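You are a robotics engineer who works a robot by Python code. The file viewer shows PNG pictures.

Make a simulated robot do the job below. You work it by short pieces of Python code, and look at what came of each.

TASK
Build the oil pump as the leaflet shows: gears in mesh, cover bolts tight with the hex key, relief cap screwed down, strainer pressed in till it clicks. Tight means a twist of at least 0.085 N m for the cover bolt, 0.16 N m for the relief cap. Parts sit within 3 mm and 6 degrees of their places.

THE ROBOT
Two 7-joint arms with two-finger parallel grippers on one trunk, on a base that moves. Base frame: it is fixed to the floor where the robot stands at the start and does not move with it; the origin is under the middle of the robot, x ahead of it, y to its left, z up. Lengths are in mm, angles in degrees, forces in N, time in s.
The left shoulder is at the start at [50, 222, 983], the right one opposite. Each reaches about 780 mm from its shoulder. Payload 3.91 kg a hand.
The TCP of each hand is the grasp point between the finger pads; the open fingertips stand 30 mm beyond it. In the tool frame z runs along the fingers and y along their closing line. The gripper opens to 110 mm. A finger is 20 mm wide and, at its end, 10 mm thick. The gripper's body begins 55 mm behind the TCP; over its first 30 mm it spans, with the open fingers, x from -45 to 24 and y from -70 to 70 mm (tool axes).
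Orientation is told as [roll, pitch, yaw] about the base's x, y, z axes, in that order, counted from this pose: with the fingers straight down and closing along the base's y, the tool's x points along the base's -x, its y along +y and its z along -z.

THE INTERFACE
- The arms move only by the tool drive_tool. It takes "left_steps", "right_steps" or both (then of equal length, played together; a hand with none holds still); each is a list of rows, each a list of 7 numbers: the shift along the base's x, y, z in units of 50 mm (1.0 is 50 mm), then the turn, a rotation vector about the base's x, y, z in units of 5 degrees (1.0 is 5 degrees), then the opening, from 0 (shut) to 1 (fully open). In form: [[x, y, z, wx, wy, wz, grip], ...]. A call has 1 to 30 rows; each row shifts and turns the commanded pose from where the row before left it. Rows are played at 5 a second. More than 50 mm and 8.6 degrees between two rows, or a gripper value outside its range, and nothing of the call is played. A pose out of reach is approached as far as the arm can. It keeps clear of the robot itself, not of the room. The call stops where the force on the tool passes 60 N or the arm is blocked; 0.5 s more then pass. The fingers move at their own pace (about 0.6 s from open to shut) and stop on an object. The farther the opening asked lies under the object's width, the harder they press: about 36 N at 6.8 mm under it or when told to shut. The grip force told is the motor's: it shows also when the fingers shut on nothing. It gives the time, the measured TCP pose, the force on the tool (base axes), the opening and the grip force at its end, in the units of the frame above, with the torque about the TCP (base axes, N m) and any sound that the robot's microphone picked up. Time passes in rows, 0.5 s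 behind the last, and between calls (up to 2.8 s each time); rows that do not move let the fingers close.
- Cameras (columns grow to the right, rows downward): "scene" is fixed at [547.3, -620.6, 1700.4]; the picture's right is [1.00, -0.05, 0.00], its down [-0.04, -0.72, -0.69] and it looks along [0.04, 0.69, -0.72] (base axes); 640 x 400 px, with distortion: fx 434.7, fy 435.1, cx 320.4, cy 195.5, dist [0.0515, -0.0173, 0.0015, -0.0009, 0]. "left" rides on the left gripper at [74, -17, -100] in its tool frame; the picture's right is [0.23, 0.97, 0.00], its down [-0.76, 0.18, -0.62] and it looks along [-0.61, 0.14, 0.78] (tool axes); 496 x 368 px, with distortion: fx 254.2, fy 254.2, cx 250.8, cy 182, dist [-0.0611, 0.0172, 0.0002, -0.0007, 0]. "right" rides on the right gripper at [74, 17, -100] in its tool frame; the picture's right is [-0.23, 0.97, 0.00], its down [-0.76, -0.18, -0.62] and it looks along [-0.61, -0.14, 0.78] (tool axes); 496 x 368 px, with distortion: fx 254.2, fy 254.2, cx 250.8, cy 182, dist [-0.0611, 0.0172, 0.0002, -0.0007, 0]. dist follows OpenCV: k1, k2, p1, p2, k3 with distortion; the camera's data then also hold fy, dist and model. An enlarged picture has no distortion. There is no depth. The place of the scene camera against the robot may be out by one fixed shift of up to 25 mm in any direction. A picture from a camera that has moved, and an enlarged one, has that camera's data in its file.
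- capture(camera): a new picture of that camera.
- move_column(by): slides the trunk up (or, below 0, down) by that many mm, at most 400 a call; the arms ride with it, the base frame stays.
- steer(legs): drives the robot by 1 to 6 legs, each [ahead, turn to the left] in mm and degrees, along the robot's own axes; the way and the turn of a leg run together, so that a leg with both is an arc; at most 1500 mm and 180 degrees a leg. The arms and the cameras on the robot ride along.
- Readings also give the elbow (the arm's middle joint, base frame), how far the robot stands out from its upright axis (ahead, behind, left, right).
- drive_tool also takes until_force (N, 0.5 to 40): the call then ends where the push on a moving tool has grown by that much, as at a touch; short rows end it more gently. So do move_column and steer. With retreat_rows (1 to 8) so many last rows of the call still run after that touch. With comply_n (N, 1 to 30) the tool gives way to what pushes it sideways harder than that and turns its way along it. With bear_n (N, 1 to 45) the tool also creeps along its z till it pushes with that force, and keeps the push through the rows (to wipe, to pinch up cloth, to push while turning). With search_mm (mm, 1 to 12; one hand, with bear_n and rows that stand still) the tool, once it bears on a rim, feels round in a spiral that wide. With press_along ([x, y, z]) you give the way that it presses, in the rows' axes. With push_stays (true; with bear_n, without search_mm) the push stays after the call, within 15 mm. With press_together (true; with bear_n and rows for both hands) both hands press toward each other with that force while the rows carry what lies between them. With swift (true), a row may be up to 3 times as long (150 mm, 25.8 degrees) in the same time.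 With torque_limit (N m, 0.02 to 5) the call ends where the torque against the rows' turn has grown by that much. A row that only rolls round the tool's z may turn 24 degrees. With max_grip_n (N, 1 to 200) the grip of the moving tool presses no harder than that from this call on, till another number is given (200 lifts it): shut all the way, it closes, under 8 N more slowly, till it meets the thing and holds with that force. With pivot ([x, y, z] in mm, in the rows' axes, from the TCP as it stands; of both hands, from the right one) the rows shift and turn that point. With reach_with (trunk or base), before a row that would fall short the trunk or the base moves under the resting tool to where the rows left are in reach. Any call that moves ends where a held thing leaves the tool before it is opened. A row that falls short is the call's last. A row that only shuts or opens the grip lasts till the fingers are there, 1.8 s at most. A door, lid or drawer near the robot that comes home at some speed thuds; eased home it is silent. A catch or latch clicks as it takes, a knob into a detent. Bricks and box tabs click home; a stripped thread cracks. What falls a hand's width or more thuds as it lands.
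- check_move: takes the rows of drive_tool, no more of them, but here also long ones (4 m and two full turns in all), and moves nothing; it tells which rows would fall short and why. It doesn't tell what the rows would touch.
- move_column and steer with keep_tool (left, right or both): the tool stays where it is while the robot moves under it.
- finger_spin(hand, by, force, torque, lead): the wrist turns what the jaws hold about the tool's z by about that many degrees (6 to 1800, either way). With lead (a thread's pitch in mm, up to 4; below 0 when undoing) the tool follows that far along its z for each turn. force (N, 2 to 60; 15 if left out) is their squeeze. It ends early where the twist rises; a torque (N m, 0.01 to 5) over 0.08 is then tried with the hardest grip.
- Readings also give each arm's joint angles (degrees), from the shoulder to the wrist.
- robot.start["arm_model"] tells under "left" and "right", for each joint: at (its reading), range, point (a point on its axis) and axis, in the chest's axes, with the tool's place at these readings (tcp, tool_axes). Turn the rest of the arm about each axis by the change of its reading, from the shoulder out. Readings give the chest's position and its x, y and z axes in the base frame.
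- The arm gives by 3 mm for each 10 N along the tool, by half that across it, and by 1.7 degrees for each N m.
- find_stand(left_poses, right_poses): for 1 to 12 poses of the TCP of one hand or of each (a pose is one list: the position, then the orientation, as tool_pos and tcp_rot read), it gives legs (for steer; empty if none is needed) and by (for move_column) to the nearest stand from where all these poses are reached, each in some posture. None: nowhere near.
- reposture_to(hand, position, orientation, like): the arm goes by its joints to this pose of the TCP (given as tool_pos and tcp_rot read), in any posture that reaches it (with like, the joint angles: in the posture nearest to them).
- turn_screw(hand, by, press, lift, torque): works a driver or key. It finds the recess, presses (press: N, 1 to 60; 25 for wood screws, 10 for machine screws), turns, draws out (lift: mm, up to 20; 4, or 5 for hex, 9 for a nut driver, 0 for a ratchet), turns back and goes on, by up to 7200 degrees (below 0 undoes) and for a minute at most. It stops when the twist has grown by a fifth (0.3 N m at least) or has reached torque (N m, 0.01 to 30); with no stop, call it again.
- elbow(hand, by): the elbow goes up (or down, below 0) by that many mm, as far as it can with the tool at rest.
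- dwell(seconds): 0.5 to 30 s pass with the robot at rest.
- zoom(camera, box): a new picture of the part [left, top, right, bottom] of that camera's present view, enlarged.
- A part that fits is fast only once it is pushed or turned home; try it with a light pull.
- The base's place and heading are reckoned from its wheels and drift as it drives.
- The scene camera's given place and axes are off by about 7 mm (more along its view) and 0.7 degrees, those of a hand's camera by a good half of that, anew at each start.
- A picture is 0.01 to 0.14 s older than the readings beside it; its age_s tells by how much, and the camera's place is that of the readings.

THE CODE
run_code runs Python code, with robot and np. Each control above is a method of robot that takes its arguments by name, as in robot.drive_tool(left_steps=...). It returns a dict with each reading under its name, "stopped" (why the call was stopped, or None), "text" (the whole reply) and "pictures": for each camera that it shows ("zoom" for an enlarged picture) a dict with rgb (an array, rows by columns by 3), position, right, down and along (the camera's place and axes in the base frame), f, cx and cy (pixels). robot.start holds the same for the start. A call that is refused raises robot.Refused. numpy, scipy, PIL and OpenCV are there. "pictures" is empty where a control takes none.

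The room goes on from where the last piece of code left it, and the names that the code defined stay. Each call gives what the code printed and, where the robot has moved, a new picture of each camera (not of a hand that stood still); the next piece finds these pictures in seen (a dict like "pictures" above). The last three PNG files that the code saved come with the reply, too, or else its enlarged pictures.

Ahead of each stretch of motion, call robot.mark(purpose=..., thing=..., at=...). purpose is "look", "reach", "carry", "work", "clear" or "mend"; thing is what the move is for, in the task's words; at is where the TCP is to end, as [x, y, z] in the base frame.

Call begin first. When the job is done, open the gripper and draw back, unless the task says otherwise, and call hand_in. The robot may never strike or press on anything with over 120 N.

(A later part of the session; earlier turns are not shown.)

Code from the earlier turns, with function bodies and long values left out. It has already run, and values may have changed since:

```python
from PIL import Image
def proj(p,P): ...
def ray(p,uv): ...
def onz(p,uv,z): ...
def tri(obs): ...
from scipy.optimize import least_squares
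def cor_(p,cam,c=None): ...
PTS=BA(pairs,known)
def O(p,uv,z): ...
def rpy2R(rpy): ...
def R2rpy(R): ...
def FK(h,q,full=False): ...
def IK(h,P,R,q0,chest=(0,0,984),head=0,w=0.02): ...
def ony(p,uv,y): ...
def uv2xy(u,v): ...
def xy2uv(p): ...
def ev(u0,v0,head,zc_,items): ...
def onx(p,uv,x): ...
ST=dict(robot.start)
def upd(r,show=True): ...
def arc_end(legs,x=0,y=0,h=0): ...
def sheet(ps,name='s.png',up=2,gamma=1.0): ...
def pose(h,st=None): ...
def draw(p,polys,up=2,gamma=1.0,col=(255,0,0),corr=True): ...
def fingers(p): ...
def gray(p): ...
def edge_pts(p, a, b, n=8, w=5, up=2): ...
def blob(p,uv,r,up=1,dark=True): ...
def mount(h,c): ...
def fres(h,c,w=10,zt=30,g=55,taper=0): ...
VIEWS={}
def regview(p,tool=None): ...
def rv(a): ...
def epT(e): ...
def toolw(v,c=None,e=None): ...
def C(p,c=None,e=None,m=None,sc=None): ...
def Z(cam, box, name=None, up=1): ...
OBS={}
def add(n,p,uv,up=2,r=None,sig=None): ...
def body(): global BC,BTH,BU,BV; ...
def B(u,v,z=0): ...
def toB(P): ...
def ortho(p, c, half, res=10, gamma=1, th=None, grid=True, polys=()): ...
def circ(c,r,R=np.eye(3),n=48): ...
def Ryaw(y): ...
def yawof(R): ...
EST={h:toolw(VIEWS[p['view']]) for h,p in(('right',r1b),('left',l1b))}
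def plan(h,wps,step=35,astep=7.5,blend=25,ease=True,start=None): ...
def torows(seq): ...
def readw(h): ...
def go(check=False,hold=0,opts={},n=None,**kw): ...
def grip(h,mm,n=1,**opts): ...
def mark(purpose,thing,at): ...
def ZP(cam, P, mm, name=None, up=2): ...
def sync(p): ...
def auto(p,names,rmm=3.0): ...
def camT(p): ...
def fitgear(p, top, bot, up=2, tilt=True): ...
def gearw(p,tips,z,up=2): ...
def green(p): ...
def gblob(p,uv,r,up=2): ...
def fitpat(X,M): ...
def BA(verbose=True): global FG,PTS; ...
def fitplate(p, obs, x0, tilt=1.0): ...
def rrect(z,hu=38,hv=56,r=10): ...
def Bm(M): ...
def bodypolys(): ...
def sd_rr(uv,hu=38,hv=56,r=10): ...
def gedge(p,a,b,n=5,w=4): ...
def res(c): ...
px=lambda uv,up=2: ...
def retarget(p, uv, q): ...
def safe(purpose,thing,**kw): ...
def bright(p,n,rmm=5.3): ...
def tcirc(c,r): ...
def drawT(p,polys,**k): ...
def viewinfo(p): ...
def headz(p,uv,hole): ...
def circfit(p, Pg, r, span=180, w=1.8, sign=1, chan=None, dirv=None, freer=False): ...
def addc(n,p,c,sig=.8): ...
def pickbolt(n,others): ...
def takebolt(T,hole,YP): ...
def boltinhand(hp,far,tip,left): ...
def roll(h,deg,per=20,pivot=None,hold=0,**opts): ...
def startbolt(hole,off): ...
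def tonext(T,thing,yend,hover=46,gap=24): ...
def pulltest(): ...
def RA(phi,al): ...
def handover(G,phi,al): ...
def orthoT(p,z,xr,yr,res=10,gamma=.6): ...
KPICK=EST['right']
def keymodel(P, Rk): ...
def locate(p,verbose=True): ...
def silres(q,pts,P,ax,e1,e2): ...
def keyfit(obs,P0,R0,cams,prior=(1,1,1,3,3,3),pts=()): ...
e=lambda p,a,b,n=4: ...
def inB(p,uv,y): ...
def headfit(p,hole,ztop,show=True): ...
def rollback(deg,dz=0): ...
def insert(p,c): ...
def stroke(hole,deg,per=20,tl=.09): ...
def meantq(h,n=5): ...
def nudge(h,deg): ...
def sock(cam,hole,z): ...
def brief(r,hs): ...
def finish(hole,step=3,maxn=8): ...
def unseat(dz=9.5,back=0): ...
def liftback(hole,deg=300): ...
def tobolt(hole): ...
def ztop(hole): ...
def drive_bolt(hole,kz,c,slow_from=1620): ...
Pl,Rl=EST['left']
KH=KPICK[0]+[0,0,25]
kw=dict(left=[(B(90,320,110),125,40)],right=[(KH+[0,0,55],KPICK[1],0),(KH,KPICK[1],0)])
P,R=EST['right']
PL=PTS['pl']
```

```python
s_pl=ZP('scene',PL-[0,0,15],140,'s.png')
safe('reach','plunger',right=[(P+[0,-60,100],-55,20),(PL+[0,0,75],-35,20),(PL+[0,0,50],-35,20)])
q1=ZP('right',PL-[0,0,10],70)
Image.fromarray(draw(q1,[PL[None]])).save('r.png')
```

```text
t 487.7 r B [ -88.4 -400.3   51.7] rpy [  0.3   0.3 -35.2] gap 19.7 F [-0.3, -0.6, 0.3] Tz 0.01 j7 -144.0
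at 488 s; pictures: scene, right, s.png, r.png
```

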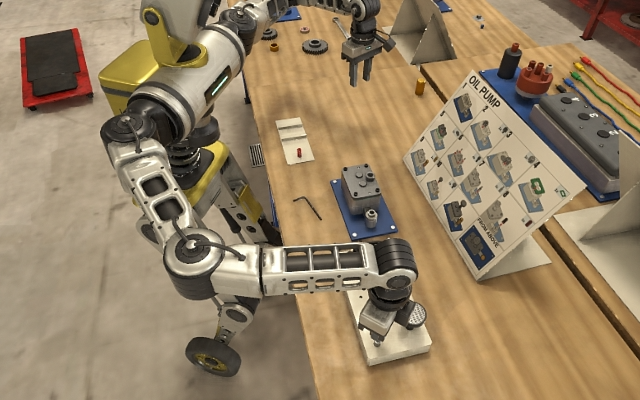

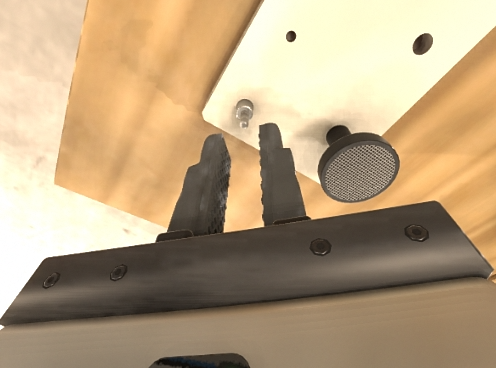

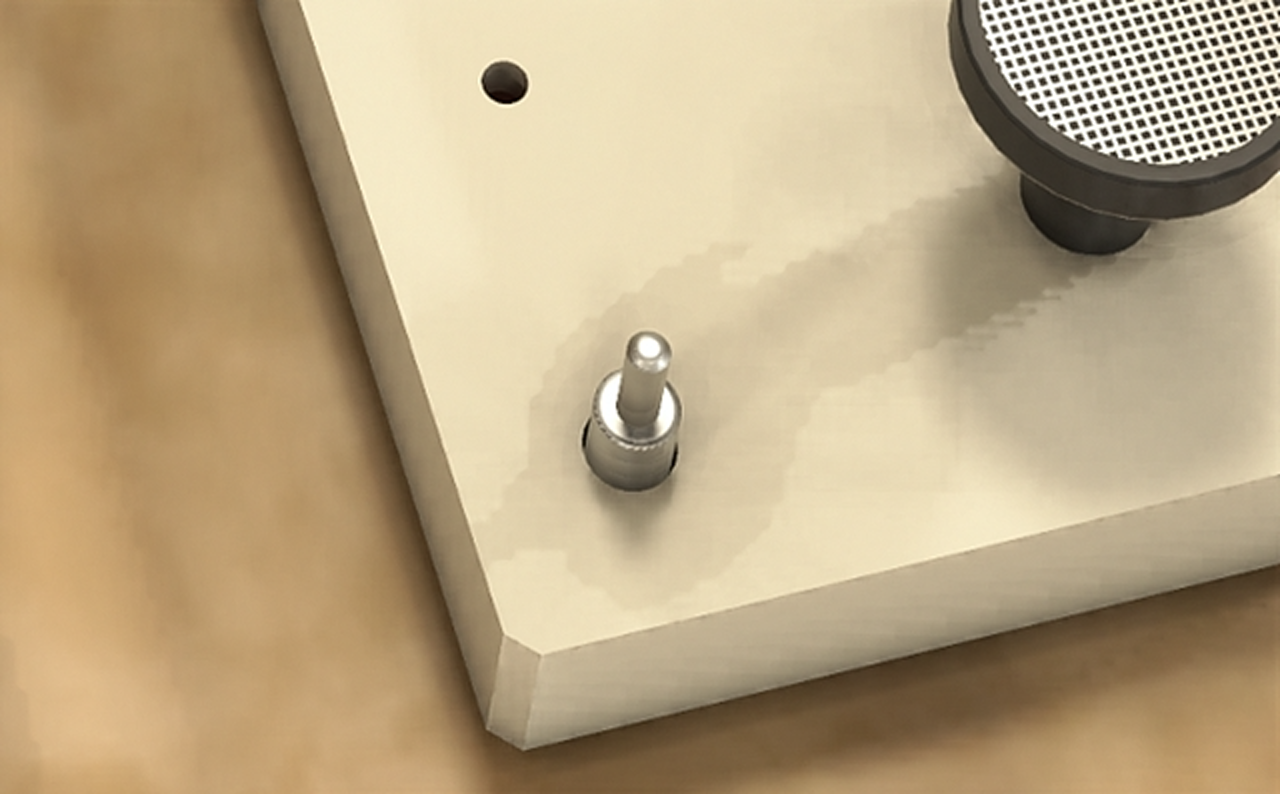

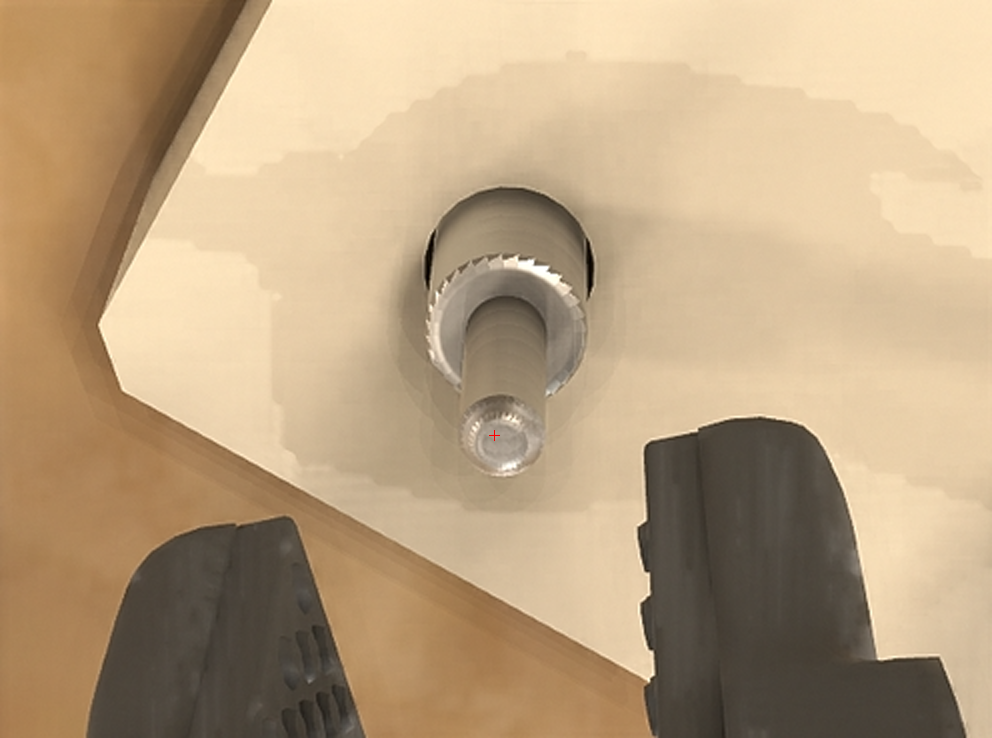

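```python
def T2(a,ua,b,ub):
    X,e=tri([(C(a),px(ua)),(C(b),px(ub))])[:2]; print(np.round(X,1),np.round(e,2)); return X
t0=T2(s_pl,(649,348),q1,(503,442)); t1=T2(s_pl,(637.5,410),q1,(506,334)); t2=T2(s_pl,(631,448),q1,(509,264))
q=C(q1); 
for X,w in((t0,85),(t1,160),(t2,170)): print('dia',w/2*((X-q['position'])@q['along'])/q['f'])
q2=Z('right',[290,100,430,204],'r.png',2)
s_st=ZP('scene',np.array([747,-247,915.]),140,'s.png')
print(toolw(VIEWS[q1['view']]),EST['right'])
```

```text
[ 677.6 -279.   911.3] [0.4 0.4]
[ 677.7 -279.2  892.9] [0.4 0.4]
[ 677.7 -279.   880.3] [0.1 0.1]
dia 5.79686606846543
dia 11.87275650483673
dia 13.300414571980667
(array([ 679.02, -279.32,  964.  ]), array([[-0.82,  0.58,  0.  ],
       [ 0.58,  0.82,  0.  ],
       [ 0.  ,  0.  , -1.  ]])) (array([ 677.18, -278.89,  961.49]), array([[-0.82,  0.57,  0.  ],
       [ 0.57,  0.82,  0.  ],
       [ 0.  ,  0.  , -1.  ]]))
at 488 s; pictures: r.png, s.png
```

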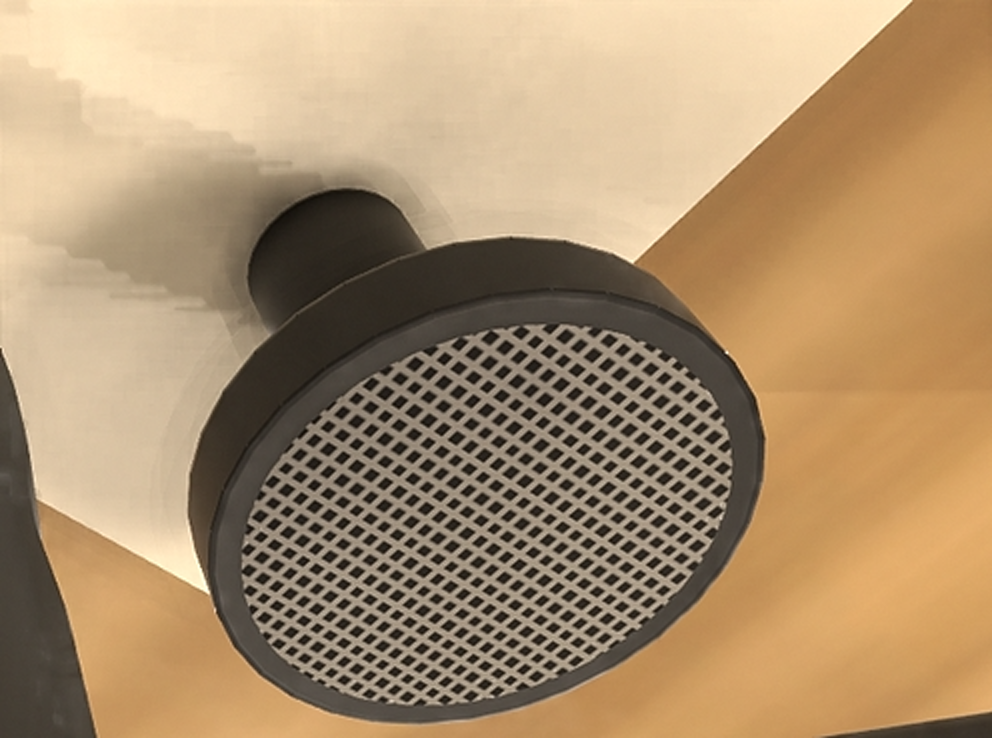

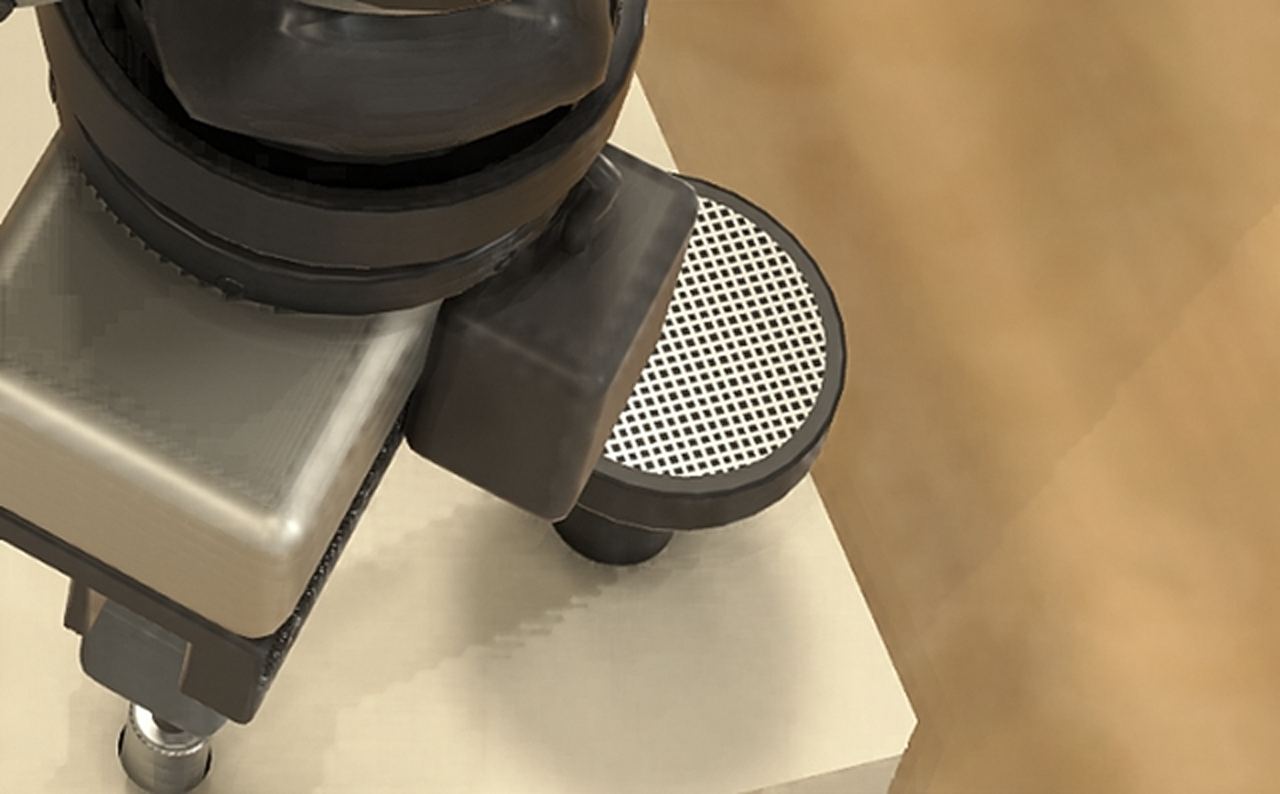

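```python
sync(q1)
Pg=np.array([677.65,-279.1,925.0])
safe('reach','plunger',right=[(Pg,-35,16)],step=12)
q3=ZP('right',t1,70); 
Pt,Rt=toolw(VIEWS[q3['view']])
a=O(q3,px((0,0)),0)
Image.fromarray(draw(q3,[circ(t1,6),circ(t2,6.6)])).save('r.png')
print(Pt,R2rpy(Rt))
```

```text
t 489.0 r B [ -91.1 -399.3   12.7] rpy [  0.2   0.3 -35. ] gap 17.0 F [-1.0, 0.1, -0.2] Tz 0.0 j7 -144.2  
[ 676.27 -278.59  924.99] [  0.22   0.2  -35.11]
at 489 s; pictures: scene, right, r.png
```

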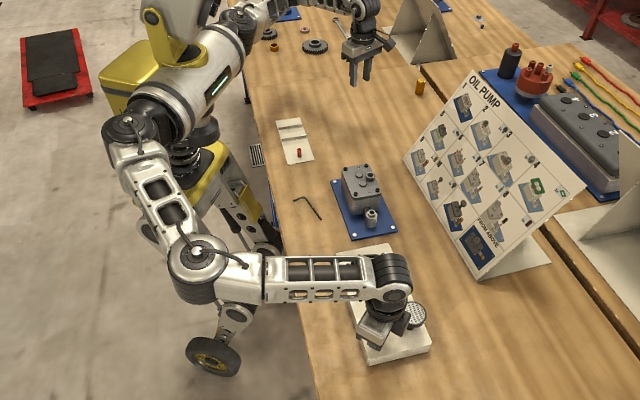

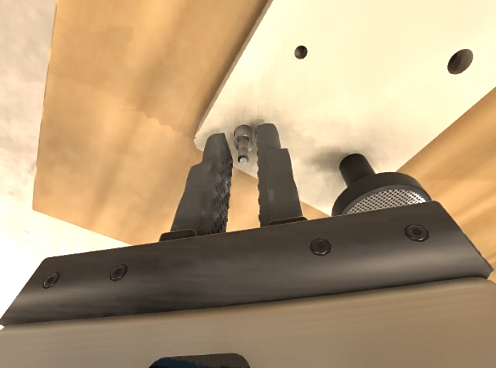

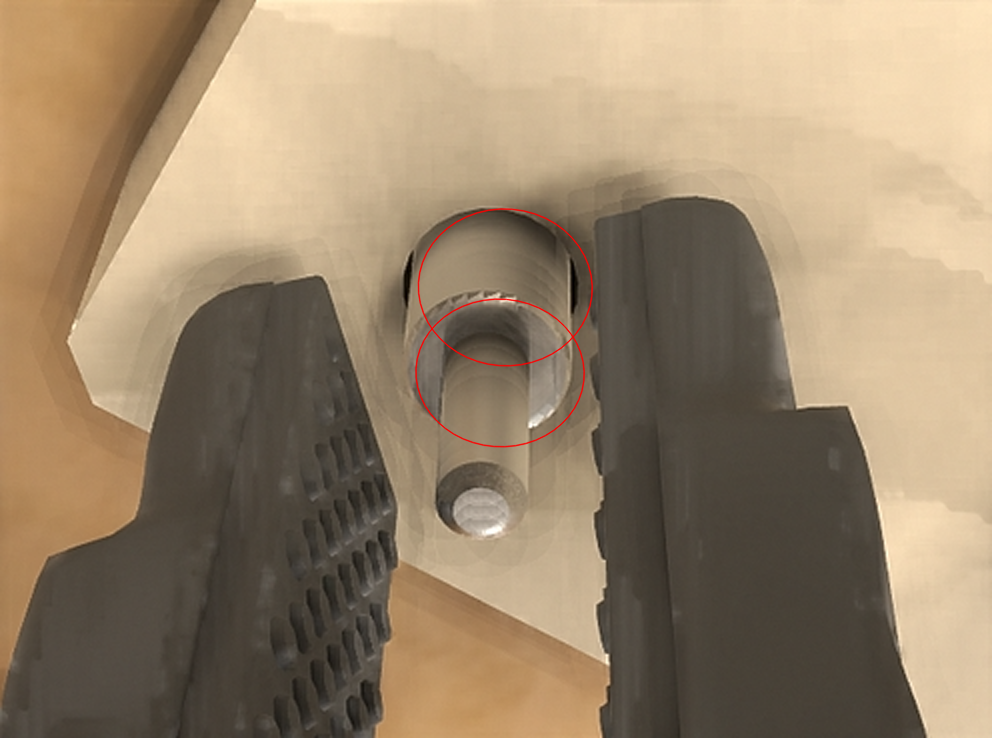

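```python
cT=camT(q3)
print(onz(cT,px((481,512)),13.7), onz(cT,px((488,367)),32.1), onz(cT,px((492,287)),44.7))
```

```text
[-0.95 -0.55 13.7 ] [-0.89 -0.51 32.1 ] [-1.21 -0.56 44.7 ]
at 489 s; pictures: none, as the robot has not moved
```

```python
P,R=EST['right']
Pg=P+R@np.array([-0.9,-0.5,0])
go(right=[(Pg,R,11)],n=1)
grip('right',0,max_grip_n=20)
mark('carry','plunger',Pg+[0,0,45])
go(right=[(Pg+[0,0,45],R,0)],step=12)
q4=Z('right',[205,95,285,154],'r.png',2)
s4=ZP('scene',Pg+[0,0,10],140,'s.png')
print(ST['right_grasp_force'])
```

```text
t 489.7 r B [ -90.3 -400.3   11.6] rpy [  0.2   0.3 -35. ] gap 11.3 F [-0.6, 0.5, 0.6] Tz -0.02 j7 -144.6  
t 490.9 r B [ -90.3 -400.3   11.8] rpy [  0.2   0.3 -35. ] gap 4.7 F [-0.2, 0.2, 0.1] Tz 0.02 j7 -144.6  
t 492.2 r B [ -89.7 -400.8   56.6] rpy [  0.2   0.2 -35. ] gap 4.7 F [0.5, -0.5, 0.8] Tz 0.04 j7 -143.9  
21.8
at 492 s; pictures: scene, right, r.png, s.png
```

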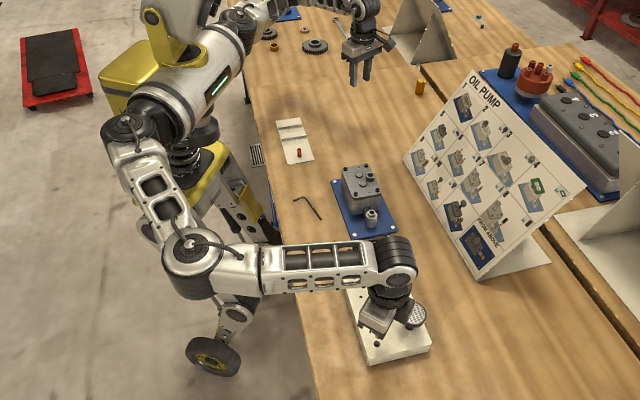

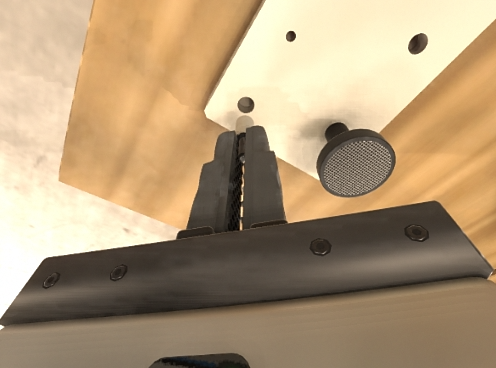

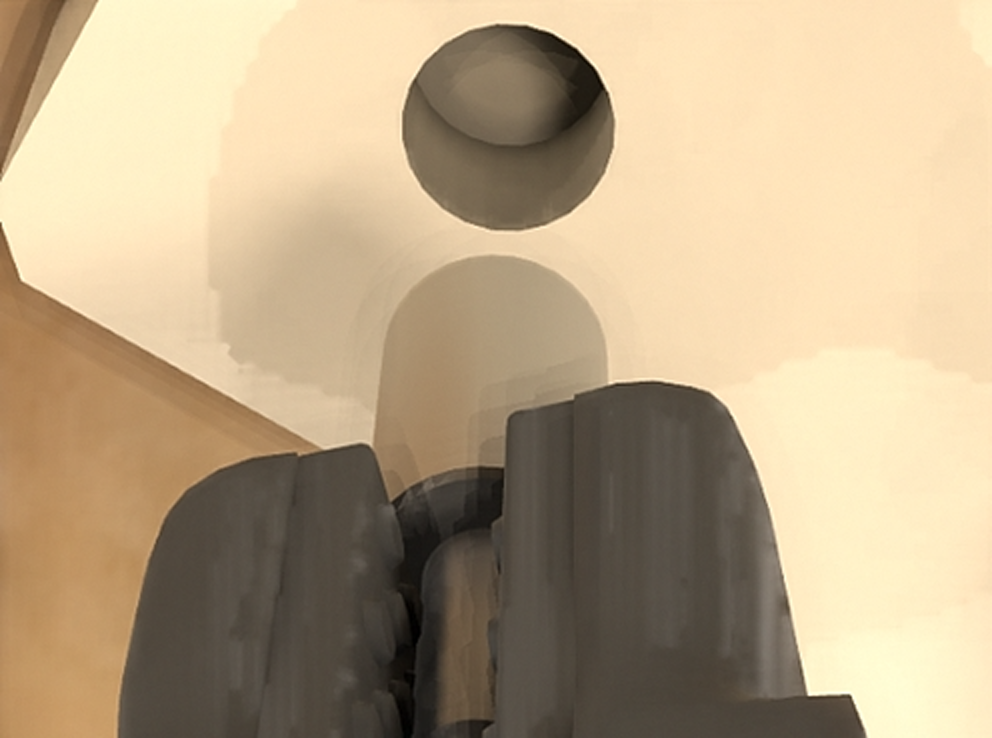

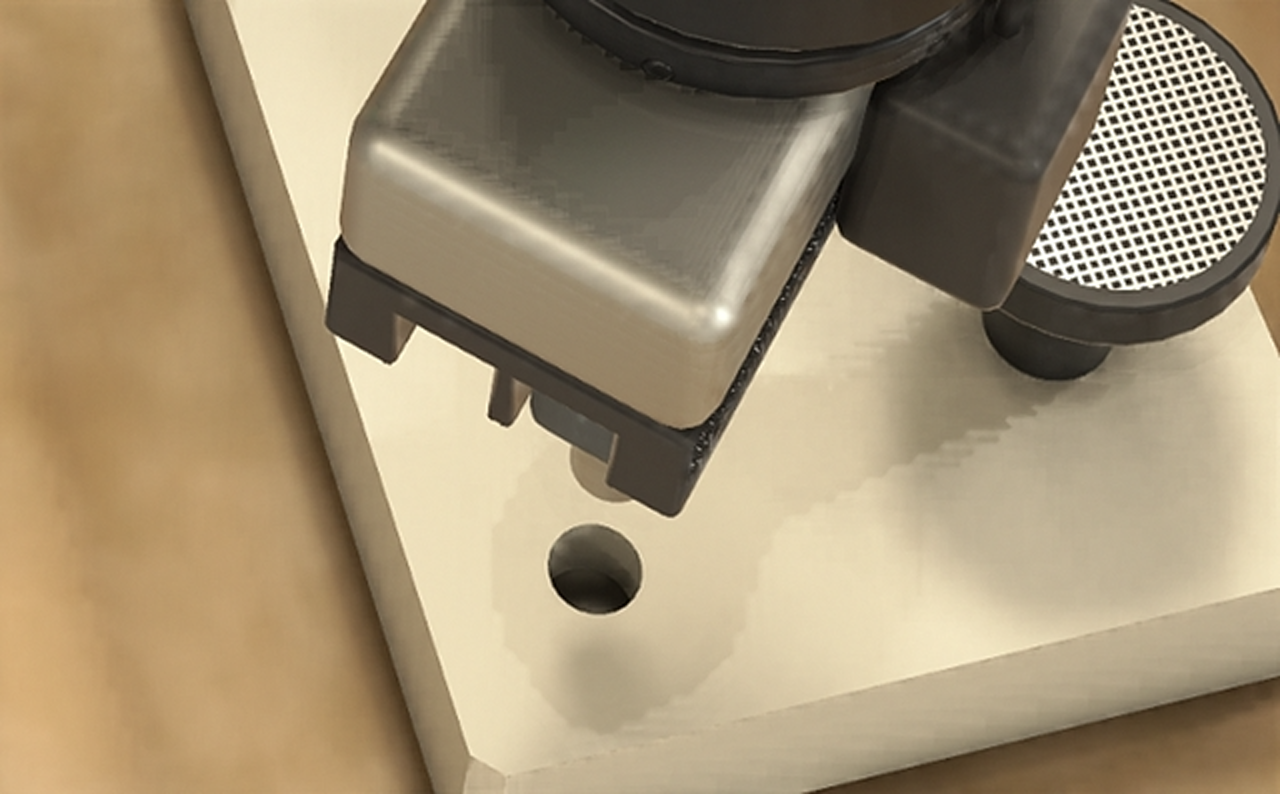

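```python
a=O(q4,px((509,231)),880.3); print(a)
for d in (10,12,14,15,16,18): print(d,np.round(O(q4,px((507,145)),880.3-d)-a,2))
def cyl(c0,c1,r,cam):
    c0=np.array(c0,float); c1=np.array(c1,float); ax=(c1-c0)/np.linalg.norm(c1-c0); d=c0-cam; d-=ax*(d@ax); L=np.linalg.norm(d); d/=L; n=np.cross(ax,d)
    s=r/L; out=[]
    for sg in(1,-1):
        o=r*(sg*np.sqrt(1-s*s)*n-s*d); out.append(np.array([c0+o,c1+o]))
    Rr=np.stack([d,n,ax],1)
    return out+[circ(c0,r,Rr),circ(c1,r,Rr)]
cT=camT(q4)
Image.fromarray(drawT(q4,cyl([0,0,32.6],[0,0,59],6,cT['position'])+cyl([0,0,15],[0,0,32.6],3,cT['position']))).save('r.png')
```

```text
[ 682.4  -284.66  880.3 ]
10 [ -1.29   1.03 -10.  ]
12 [ -0.78   0.42 -12.  ]
14 [ -0.26  -0.2  -14.  ]
15 [ -0.01  -0.51 -15.  ]
16 [  0.25  -0.81 -16.  ]
18 [  0.76  -1.43 -18.  ]
at 492 s; pictures: r.png
```

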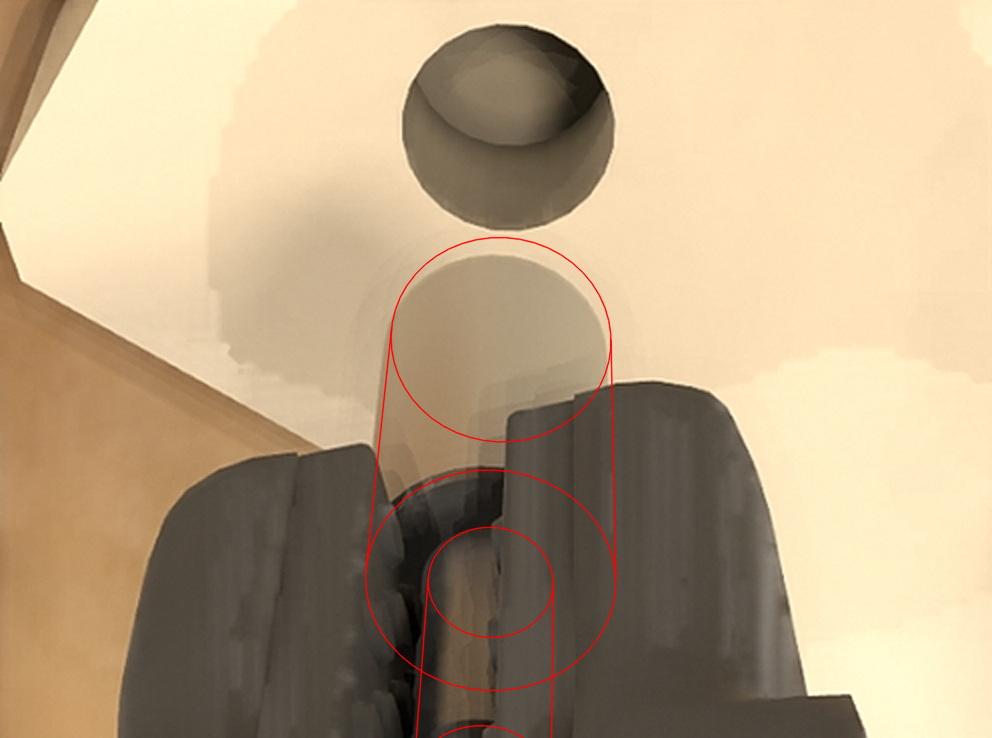

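```python
REL=PTS['rel'].copy()
P,R=EST['right']
safe('carry','plunger',right=[(P+[0,40,14],-40,0),(REL+[0,-15,88],-60,0),(REL+[0,0,74],-60,0)])
q5=Z('right',[205,85,285,144])
Image.fromarray(draw(q5,[circ(REL,6.3),circ(REL,8)])).save('r.png')
s5=ZP('scene',REL+[0,0,15],120,'s.png')
print(toolw(VIEWS[q5['view']])[0],EST['right'][0])
```

```text
t 494.8 r B [  0.7 -90.3  60.4] rpy [  0.3  -0.3 -59.8] gap 4.7 F [-0.9, 0.0, -0.1] Tz -0.01 j7 -72.9  
[712.08  41.2  973.67] [711.94  39.84 974.09]
at 495 s; pictures: scene, right, r.png, s.png
```

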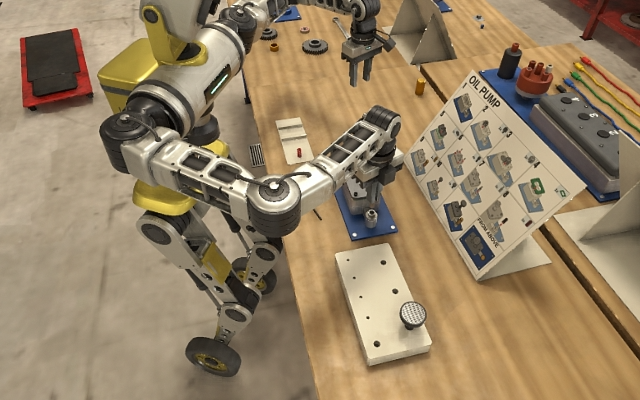

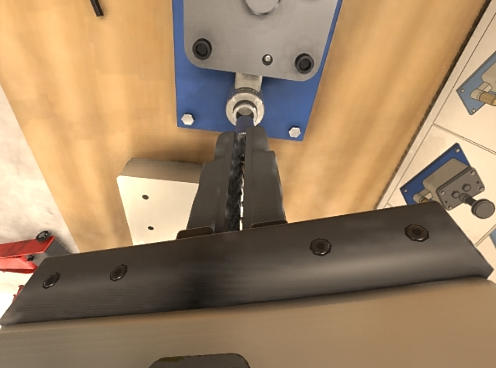

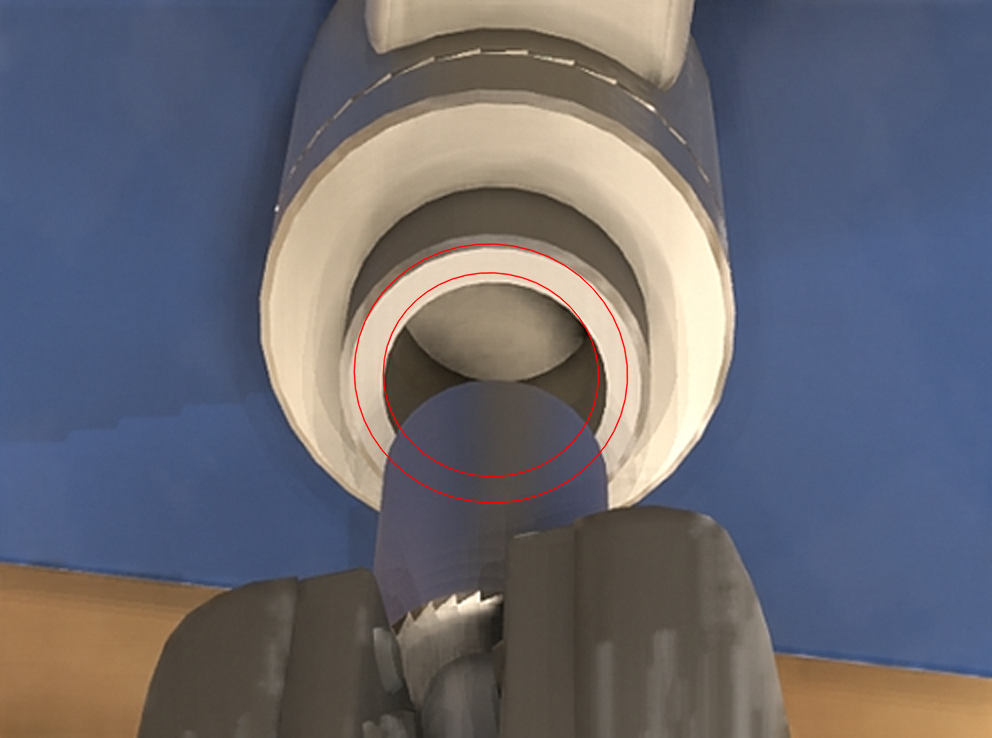

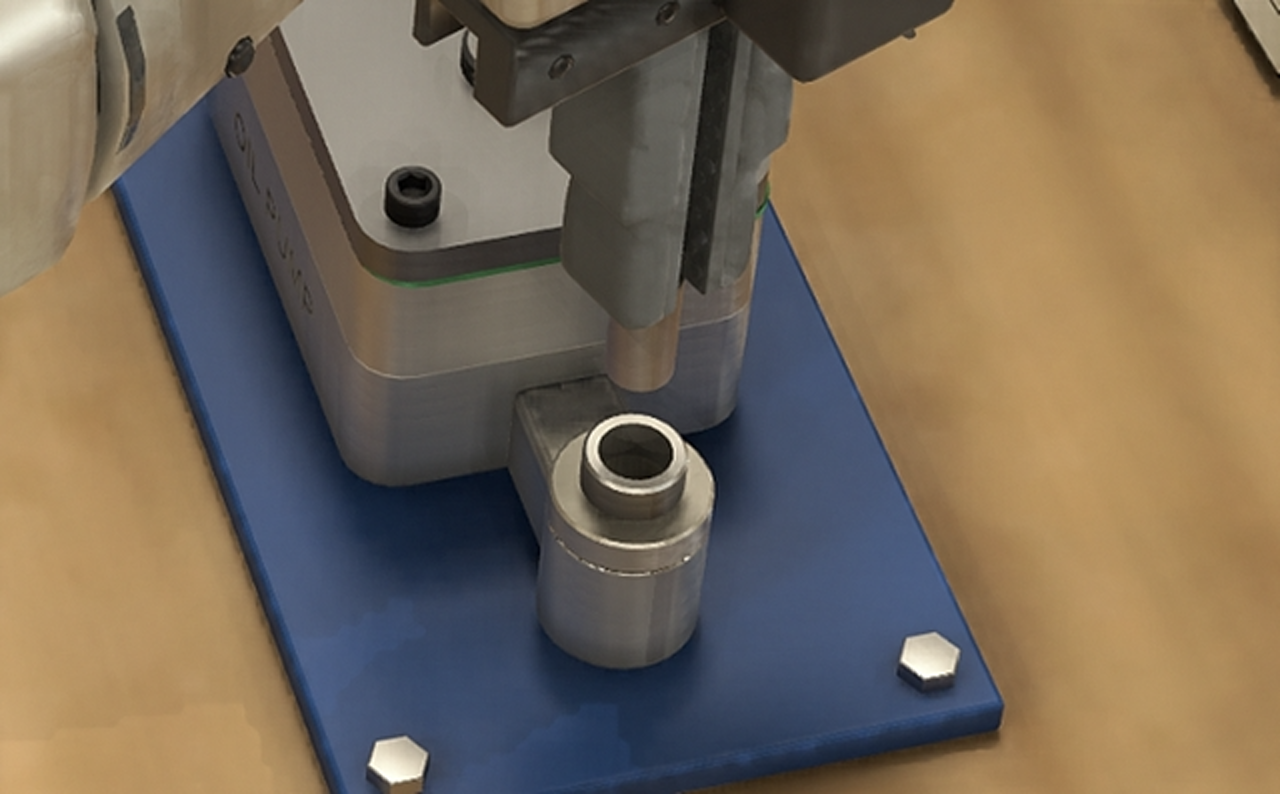

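```python
g=O(q5,px((496,387)),REL[2])
c=circfit(q5,g,6.5,span=100,w=1.0,sign=1,dirv=C(q5)['position']-g,freer=True)
Pt,Rt=toolw(VIEWS[q5['view']])
print('bore in tool',Rt.T@(c-Pt), 'plunger end world', Pt+Rt@[0,-0.2,58.3]-c)
for d in (12,14,16,18): 
    X=O(q5,px((497,381)),REL[2]-d); print(d,np.linalg.norm((X-c)[:2]))
cT=camT(q5)
im=drawT(q5,cyl([0,-0.2,32.4],[0,-0.2,56.8],6,cT['position'])+[circ(Rt.T@(c-Pt),6.5),circ(Rt.T@(c-Pt)+[0,0,8],9),circ(Rt.T@(c-Pt)+[0,0,8],14)])
Image.fromarray(im).save('r.png')
Image.fromarray(draw(s5,cyl(Pt+Rt@[0,-.2,33],Pt+Rt@[0,-.2,57],6,C(s5)['position'])+[circ(c,6.5),circ(c-[0,0,8],9)])).save('s.png')
```

```text
circfit [  0.18 -92.71 -12.29] shift [-0.03 -0.18  0.  ] r 6.56 mad 0.014
bore in tool [-1.84 -1.07 73.58] plunger end world [-0.24  2.01 15.28]
12 4.761958025599401
14 5.644537914752252
16 6.527182068900766
18 7.409867522842906
at 495 s; pictures: r.png, s.png
```

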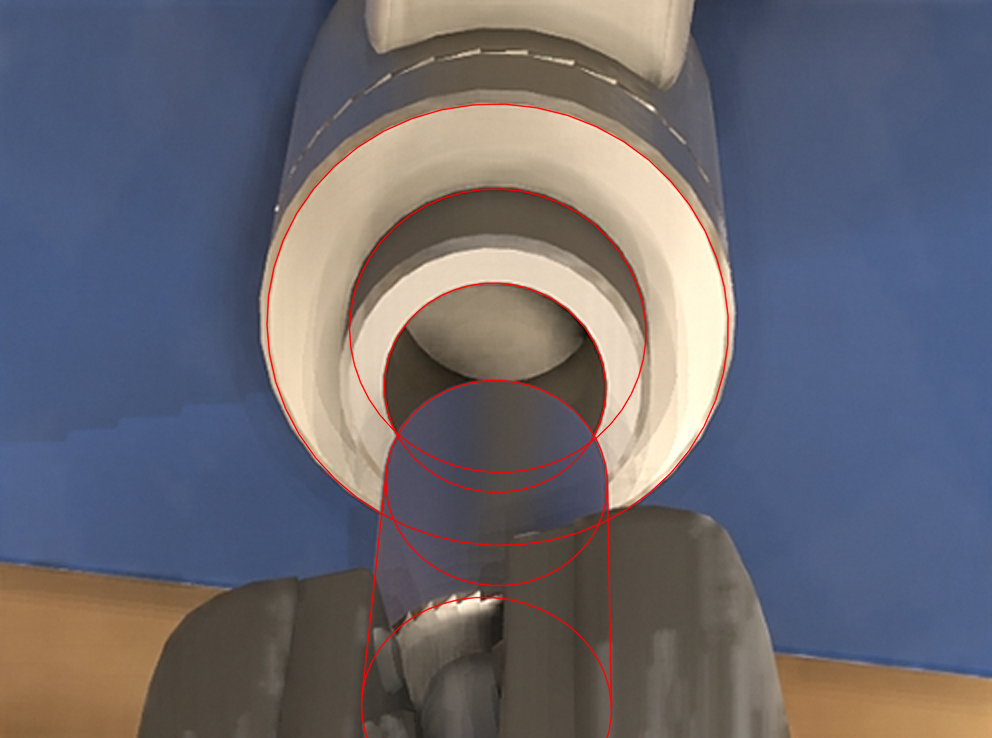

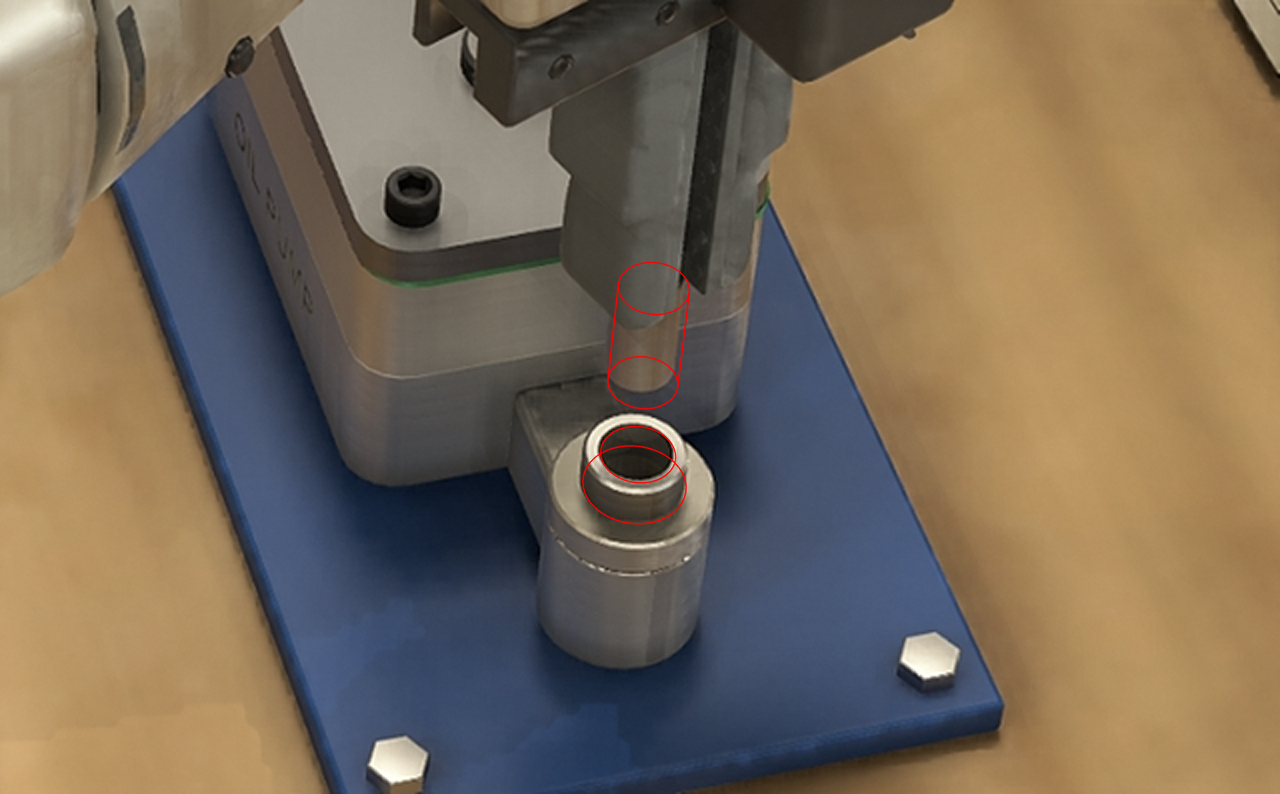

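```python
q6=Z('right',[170,25,330,144])
Image.fromarray(draw(q6,[PTS[n][None] for n in('pbA','pbD','kA','kD','dM','rel')])).save('r.png')
Image.fromarray(draw(s5,[PTS[n][None] for n in('pbA','pbD','kA','kD','dM','rel')])).save('s.png')
print({n:toB(PTS[n]) for n in ('kA','kB','kC','kD','dM','pbA','pbD')})
```

```text
{'kA': array([-28.37, -46.38,   9.4 ]), 'kB': array([-28.19,  45.61,   9.41]), 'kC': array([27.81, 45.49,  9.41]), 'kD': array([ 27.59, -46.53,   9.31]), 'dM': array([  7.69, -46.99,   7.7 ]), 'pbA': array([ -48.91, -119.06,  -50.36]), 'pbD': array([  49.03, -119.02,  -50.39])}
at 495 s; pictures: r.png, s.png
```

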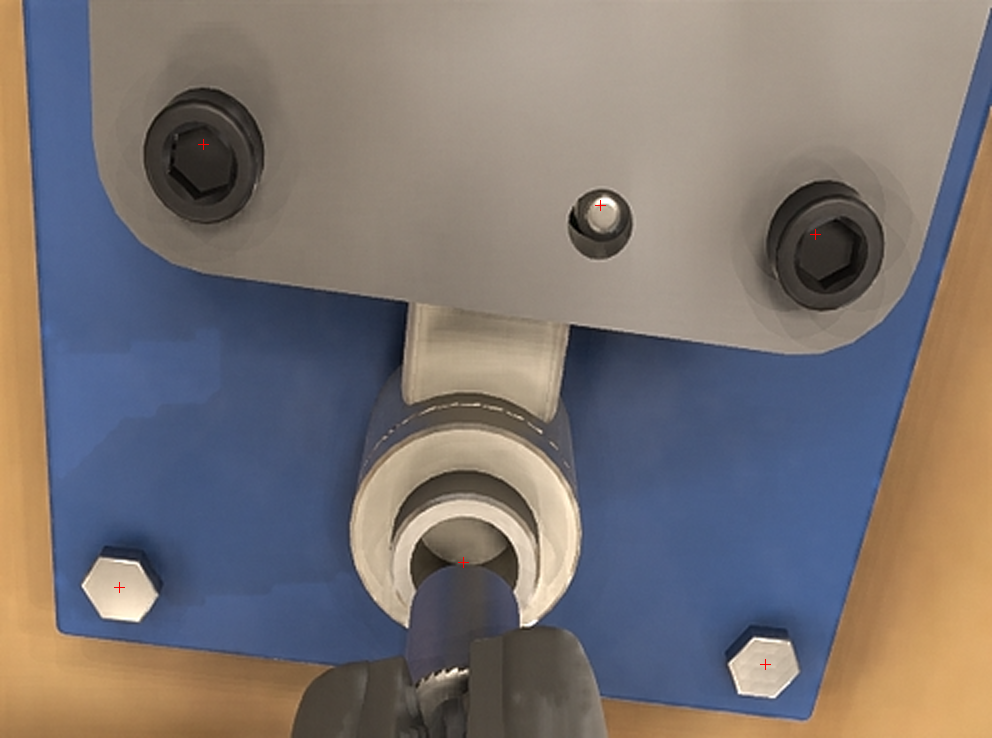

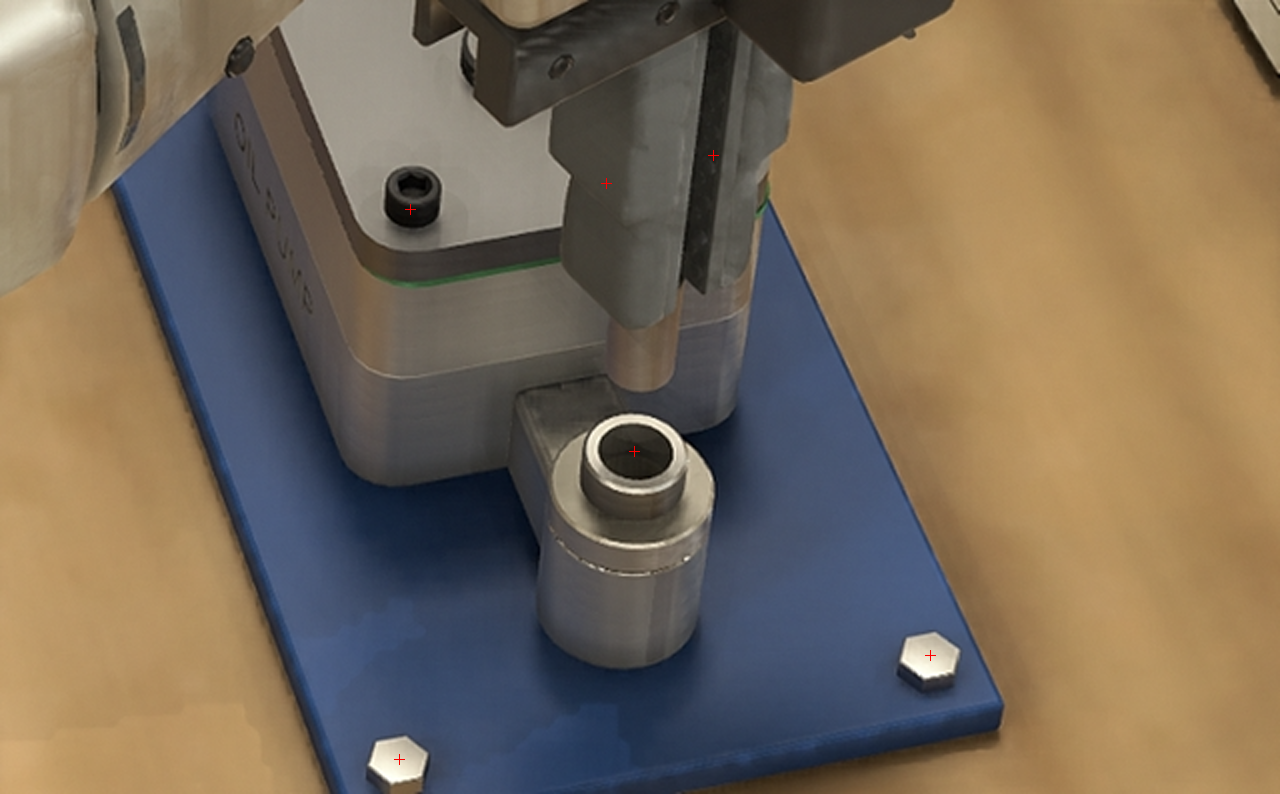

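```python
OBS.setdefault('rel',[]).append((q5,proj(C(q5),c)[0],0.3))
add('pbA',q6,(119.5,590)); add('pbD',q6,(762,668)); add('dM',q6,(603,214))
locate(q6)
Pt,Rt=toolw(VIEWS[q5['view']])
print('rel in tool',Rt.T@(REL-Pt), 'bore on ray', Rt.T@(O(q5,OBS['rel'][-1][1],REL[2])-Pt))
print('heads',toB(O(q6,px((202,163)),BC[2]+15.45)),toB(O(q6,px((829,252)),BC[2]+15.45)))
# fit the plunger's lower circle to silhouettes in both views
def silfit(views,c0,r,axis=(0,0,1)):
    def f(x):
        out=[]
        for p,pts in views:
            cc=proj(C(p),circ(x,r,n=720)); 
            for u in pts:
                u=px(u); d=np.linalg.norm(cc-u,axis=1).min(); ce=cc.mean(0)
                k=np.argmin(np.linalg.norm(cc-u,axis=1)); out.append(d*np.sign((u-cc[k])@(cc[k]-ce)))
        return out
    s=least_squares(f,c0,diff_step=None,x_scale=1,jac='3-point'); print('sil res',np.round(s.fun,1)); return s.x
X=silfit([(q5,[(496,380),(440,393),(552,393),(398,436),(594,436)]),(s5,[(640,391),(618,385),(664,384),(607,370),(675,368)])],Pt+Rt@[0,0,55],6)
print('end in tool',Rt.T@(X-Pt),'vs bore',X-REL)
Image.fromarray(draw(s5,[circ(X,6),circ(REL,6.5)])).save('s.png')
```

```text
located B [ -0.14 -89.85  61.27] rpy [  0.27  -0.11 -59.89] vs est [-0.35  2.05 -0.44] c [-0.51  0.68 -0.02  0.   -0.03  0.03] res 1.7676923612917663
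rel in tool [-1.82 -1.07 73.56] bore on ray [-1.83 -1.06 73.56]
heads [-27.93 -45.92  15.45] [ 27.46 -45.76  15.45]
sil res [ 0.1  0.5  0.5 -0.5 -1.   0.   0.  -0.  -1.1  0.9]
end in tool [ 0.99  0.15 54.4 ] vs bore [-0.45  3.02 19.16]
at 495 s; pictures: s.png
```

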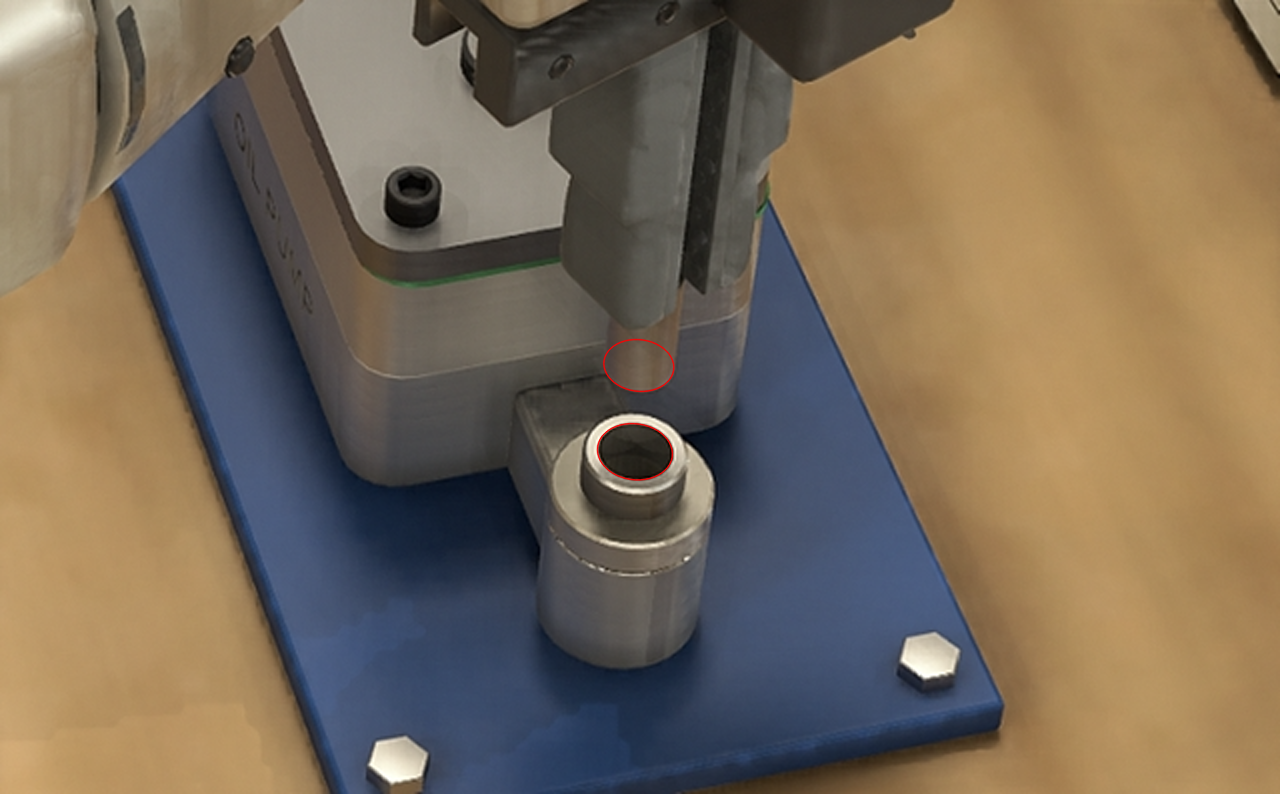

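```python
ET=Rt.T@(X-Pt)
Rv=Ryaw(-60)
Pm=REL+[0,0,3.5]-Rv@ET
mark('carry','plunger',Pm-[0,0,18])
go(right=[(Pm,Rv,0)],step=6)
q7=Z('right',[205,85,285,144]); s7=ZP('scene',REL+[0,0,15],120)
Pt,Rt=toolw(VIEWS[q7['view']])
Image.fromarray(draw(q7,[circ(REL,6.5),circ(REL-[0,0,8],9),circ(Pt+Rt@ET,6)])).save('r.png')
Image.fromarray(draw(s7,[circ(REL+[0,0,3.5],6)])).save('s.png')
```

```text
t 496.1 r B [ -1.1 -94.4  44.8] rpy [ -0.2   0.3 -59.8] gap 4.7 F [0.1, -0.8, -0.1] Tz 0.0 j7 -74.0
at 496 s; pictures: scene, right, r.png, s.png
```

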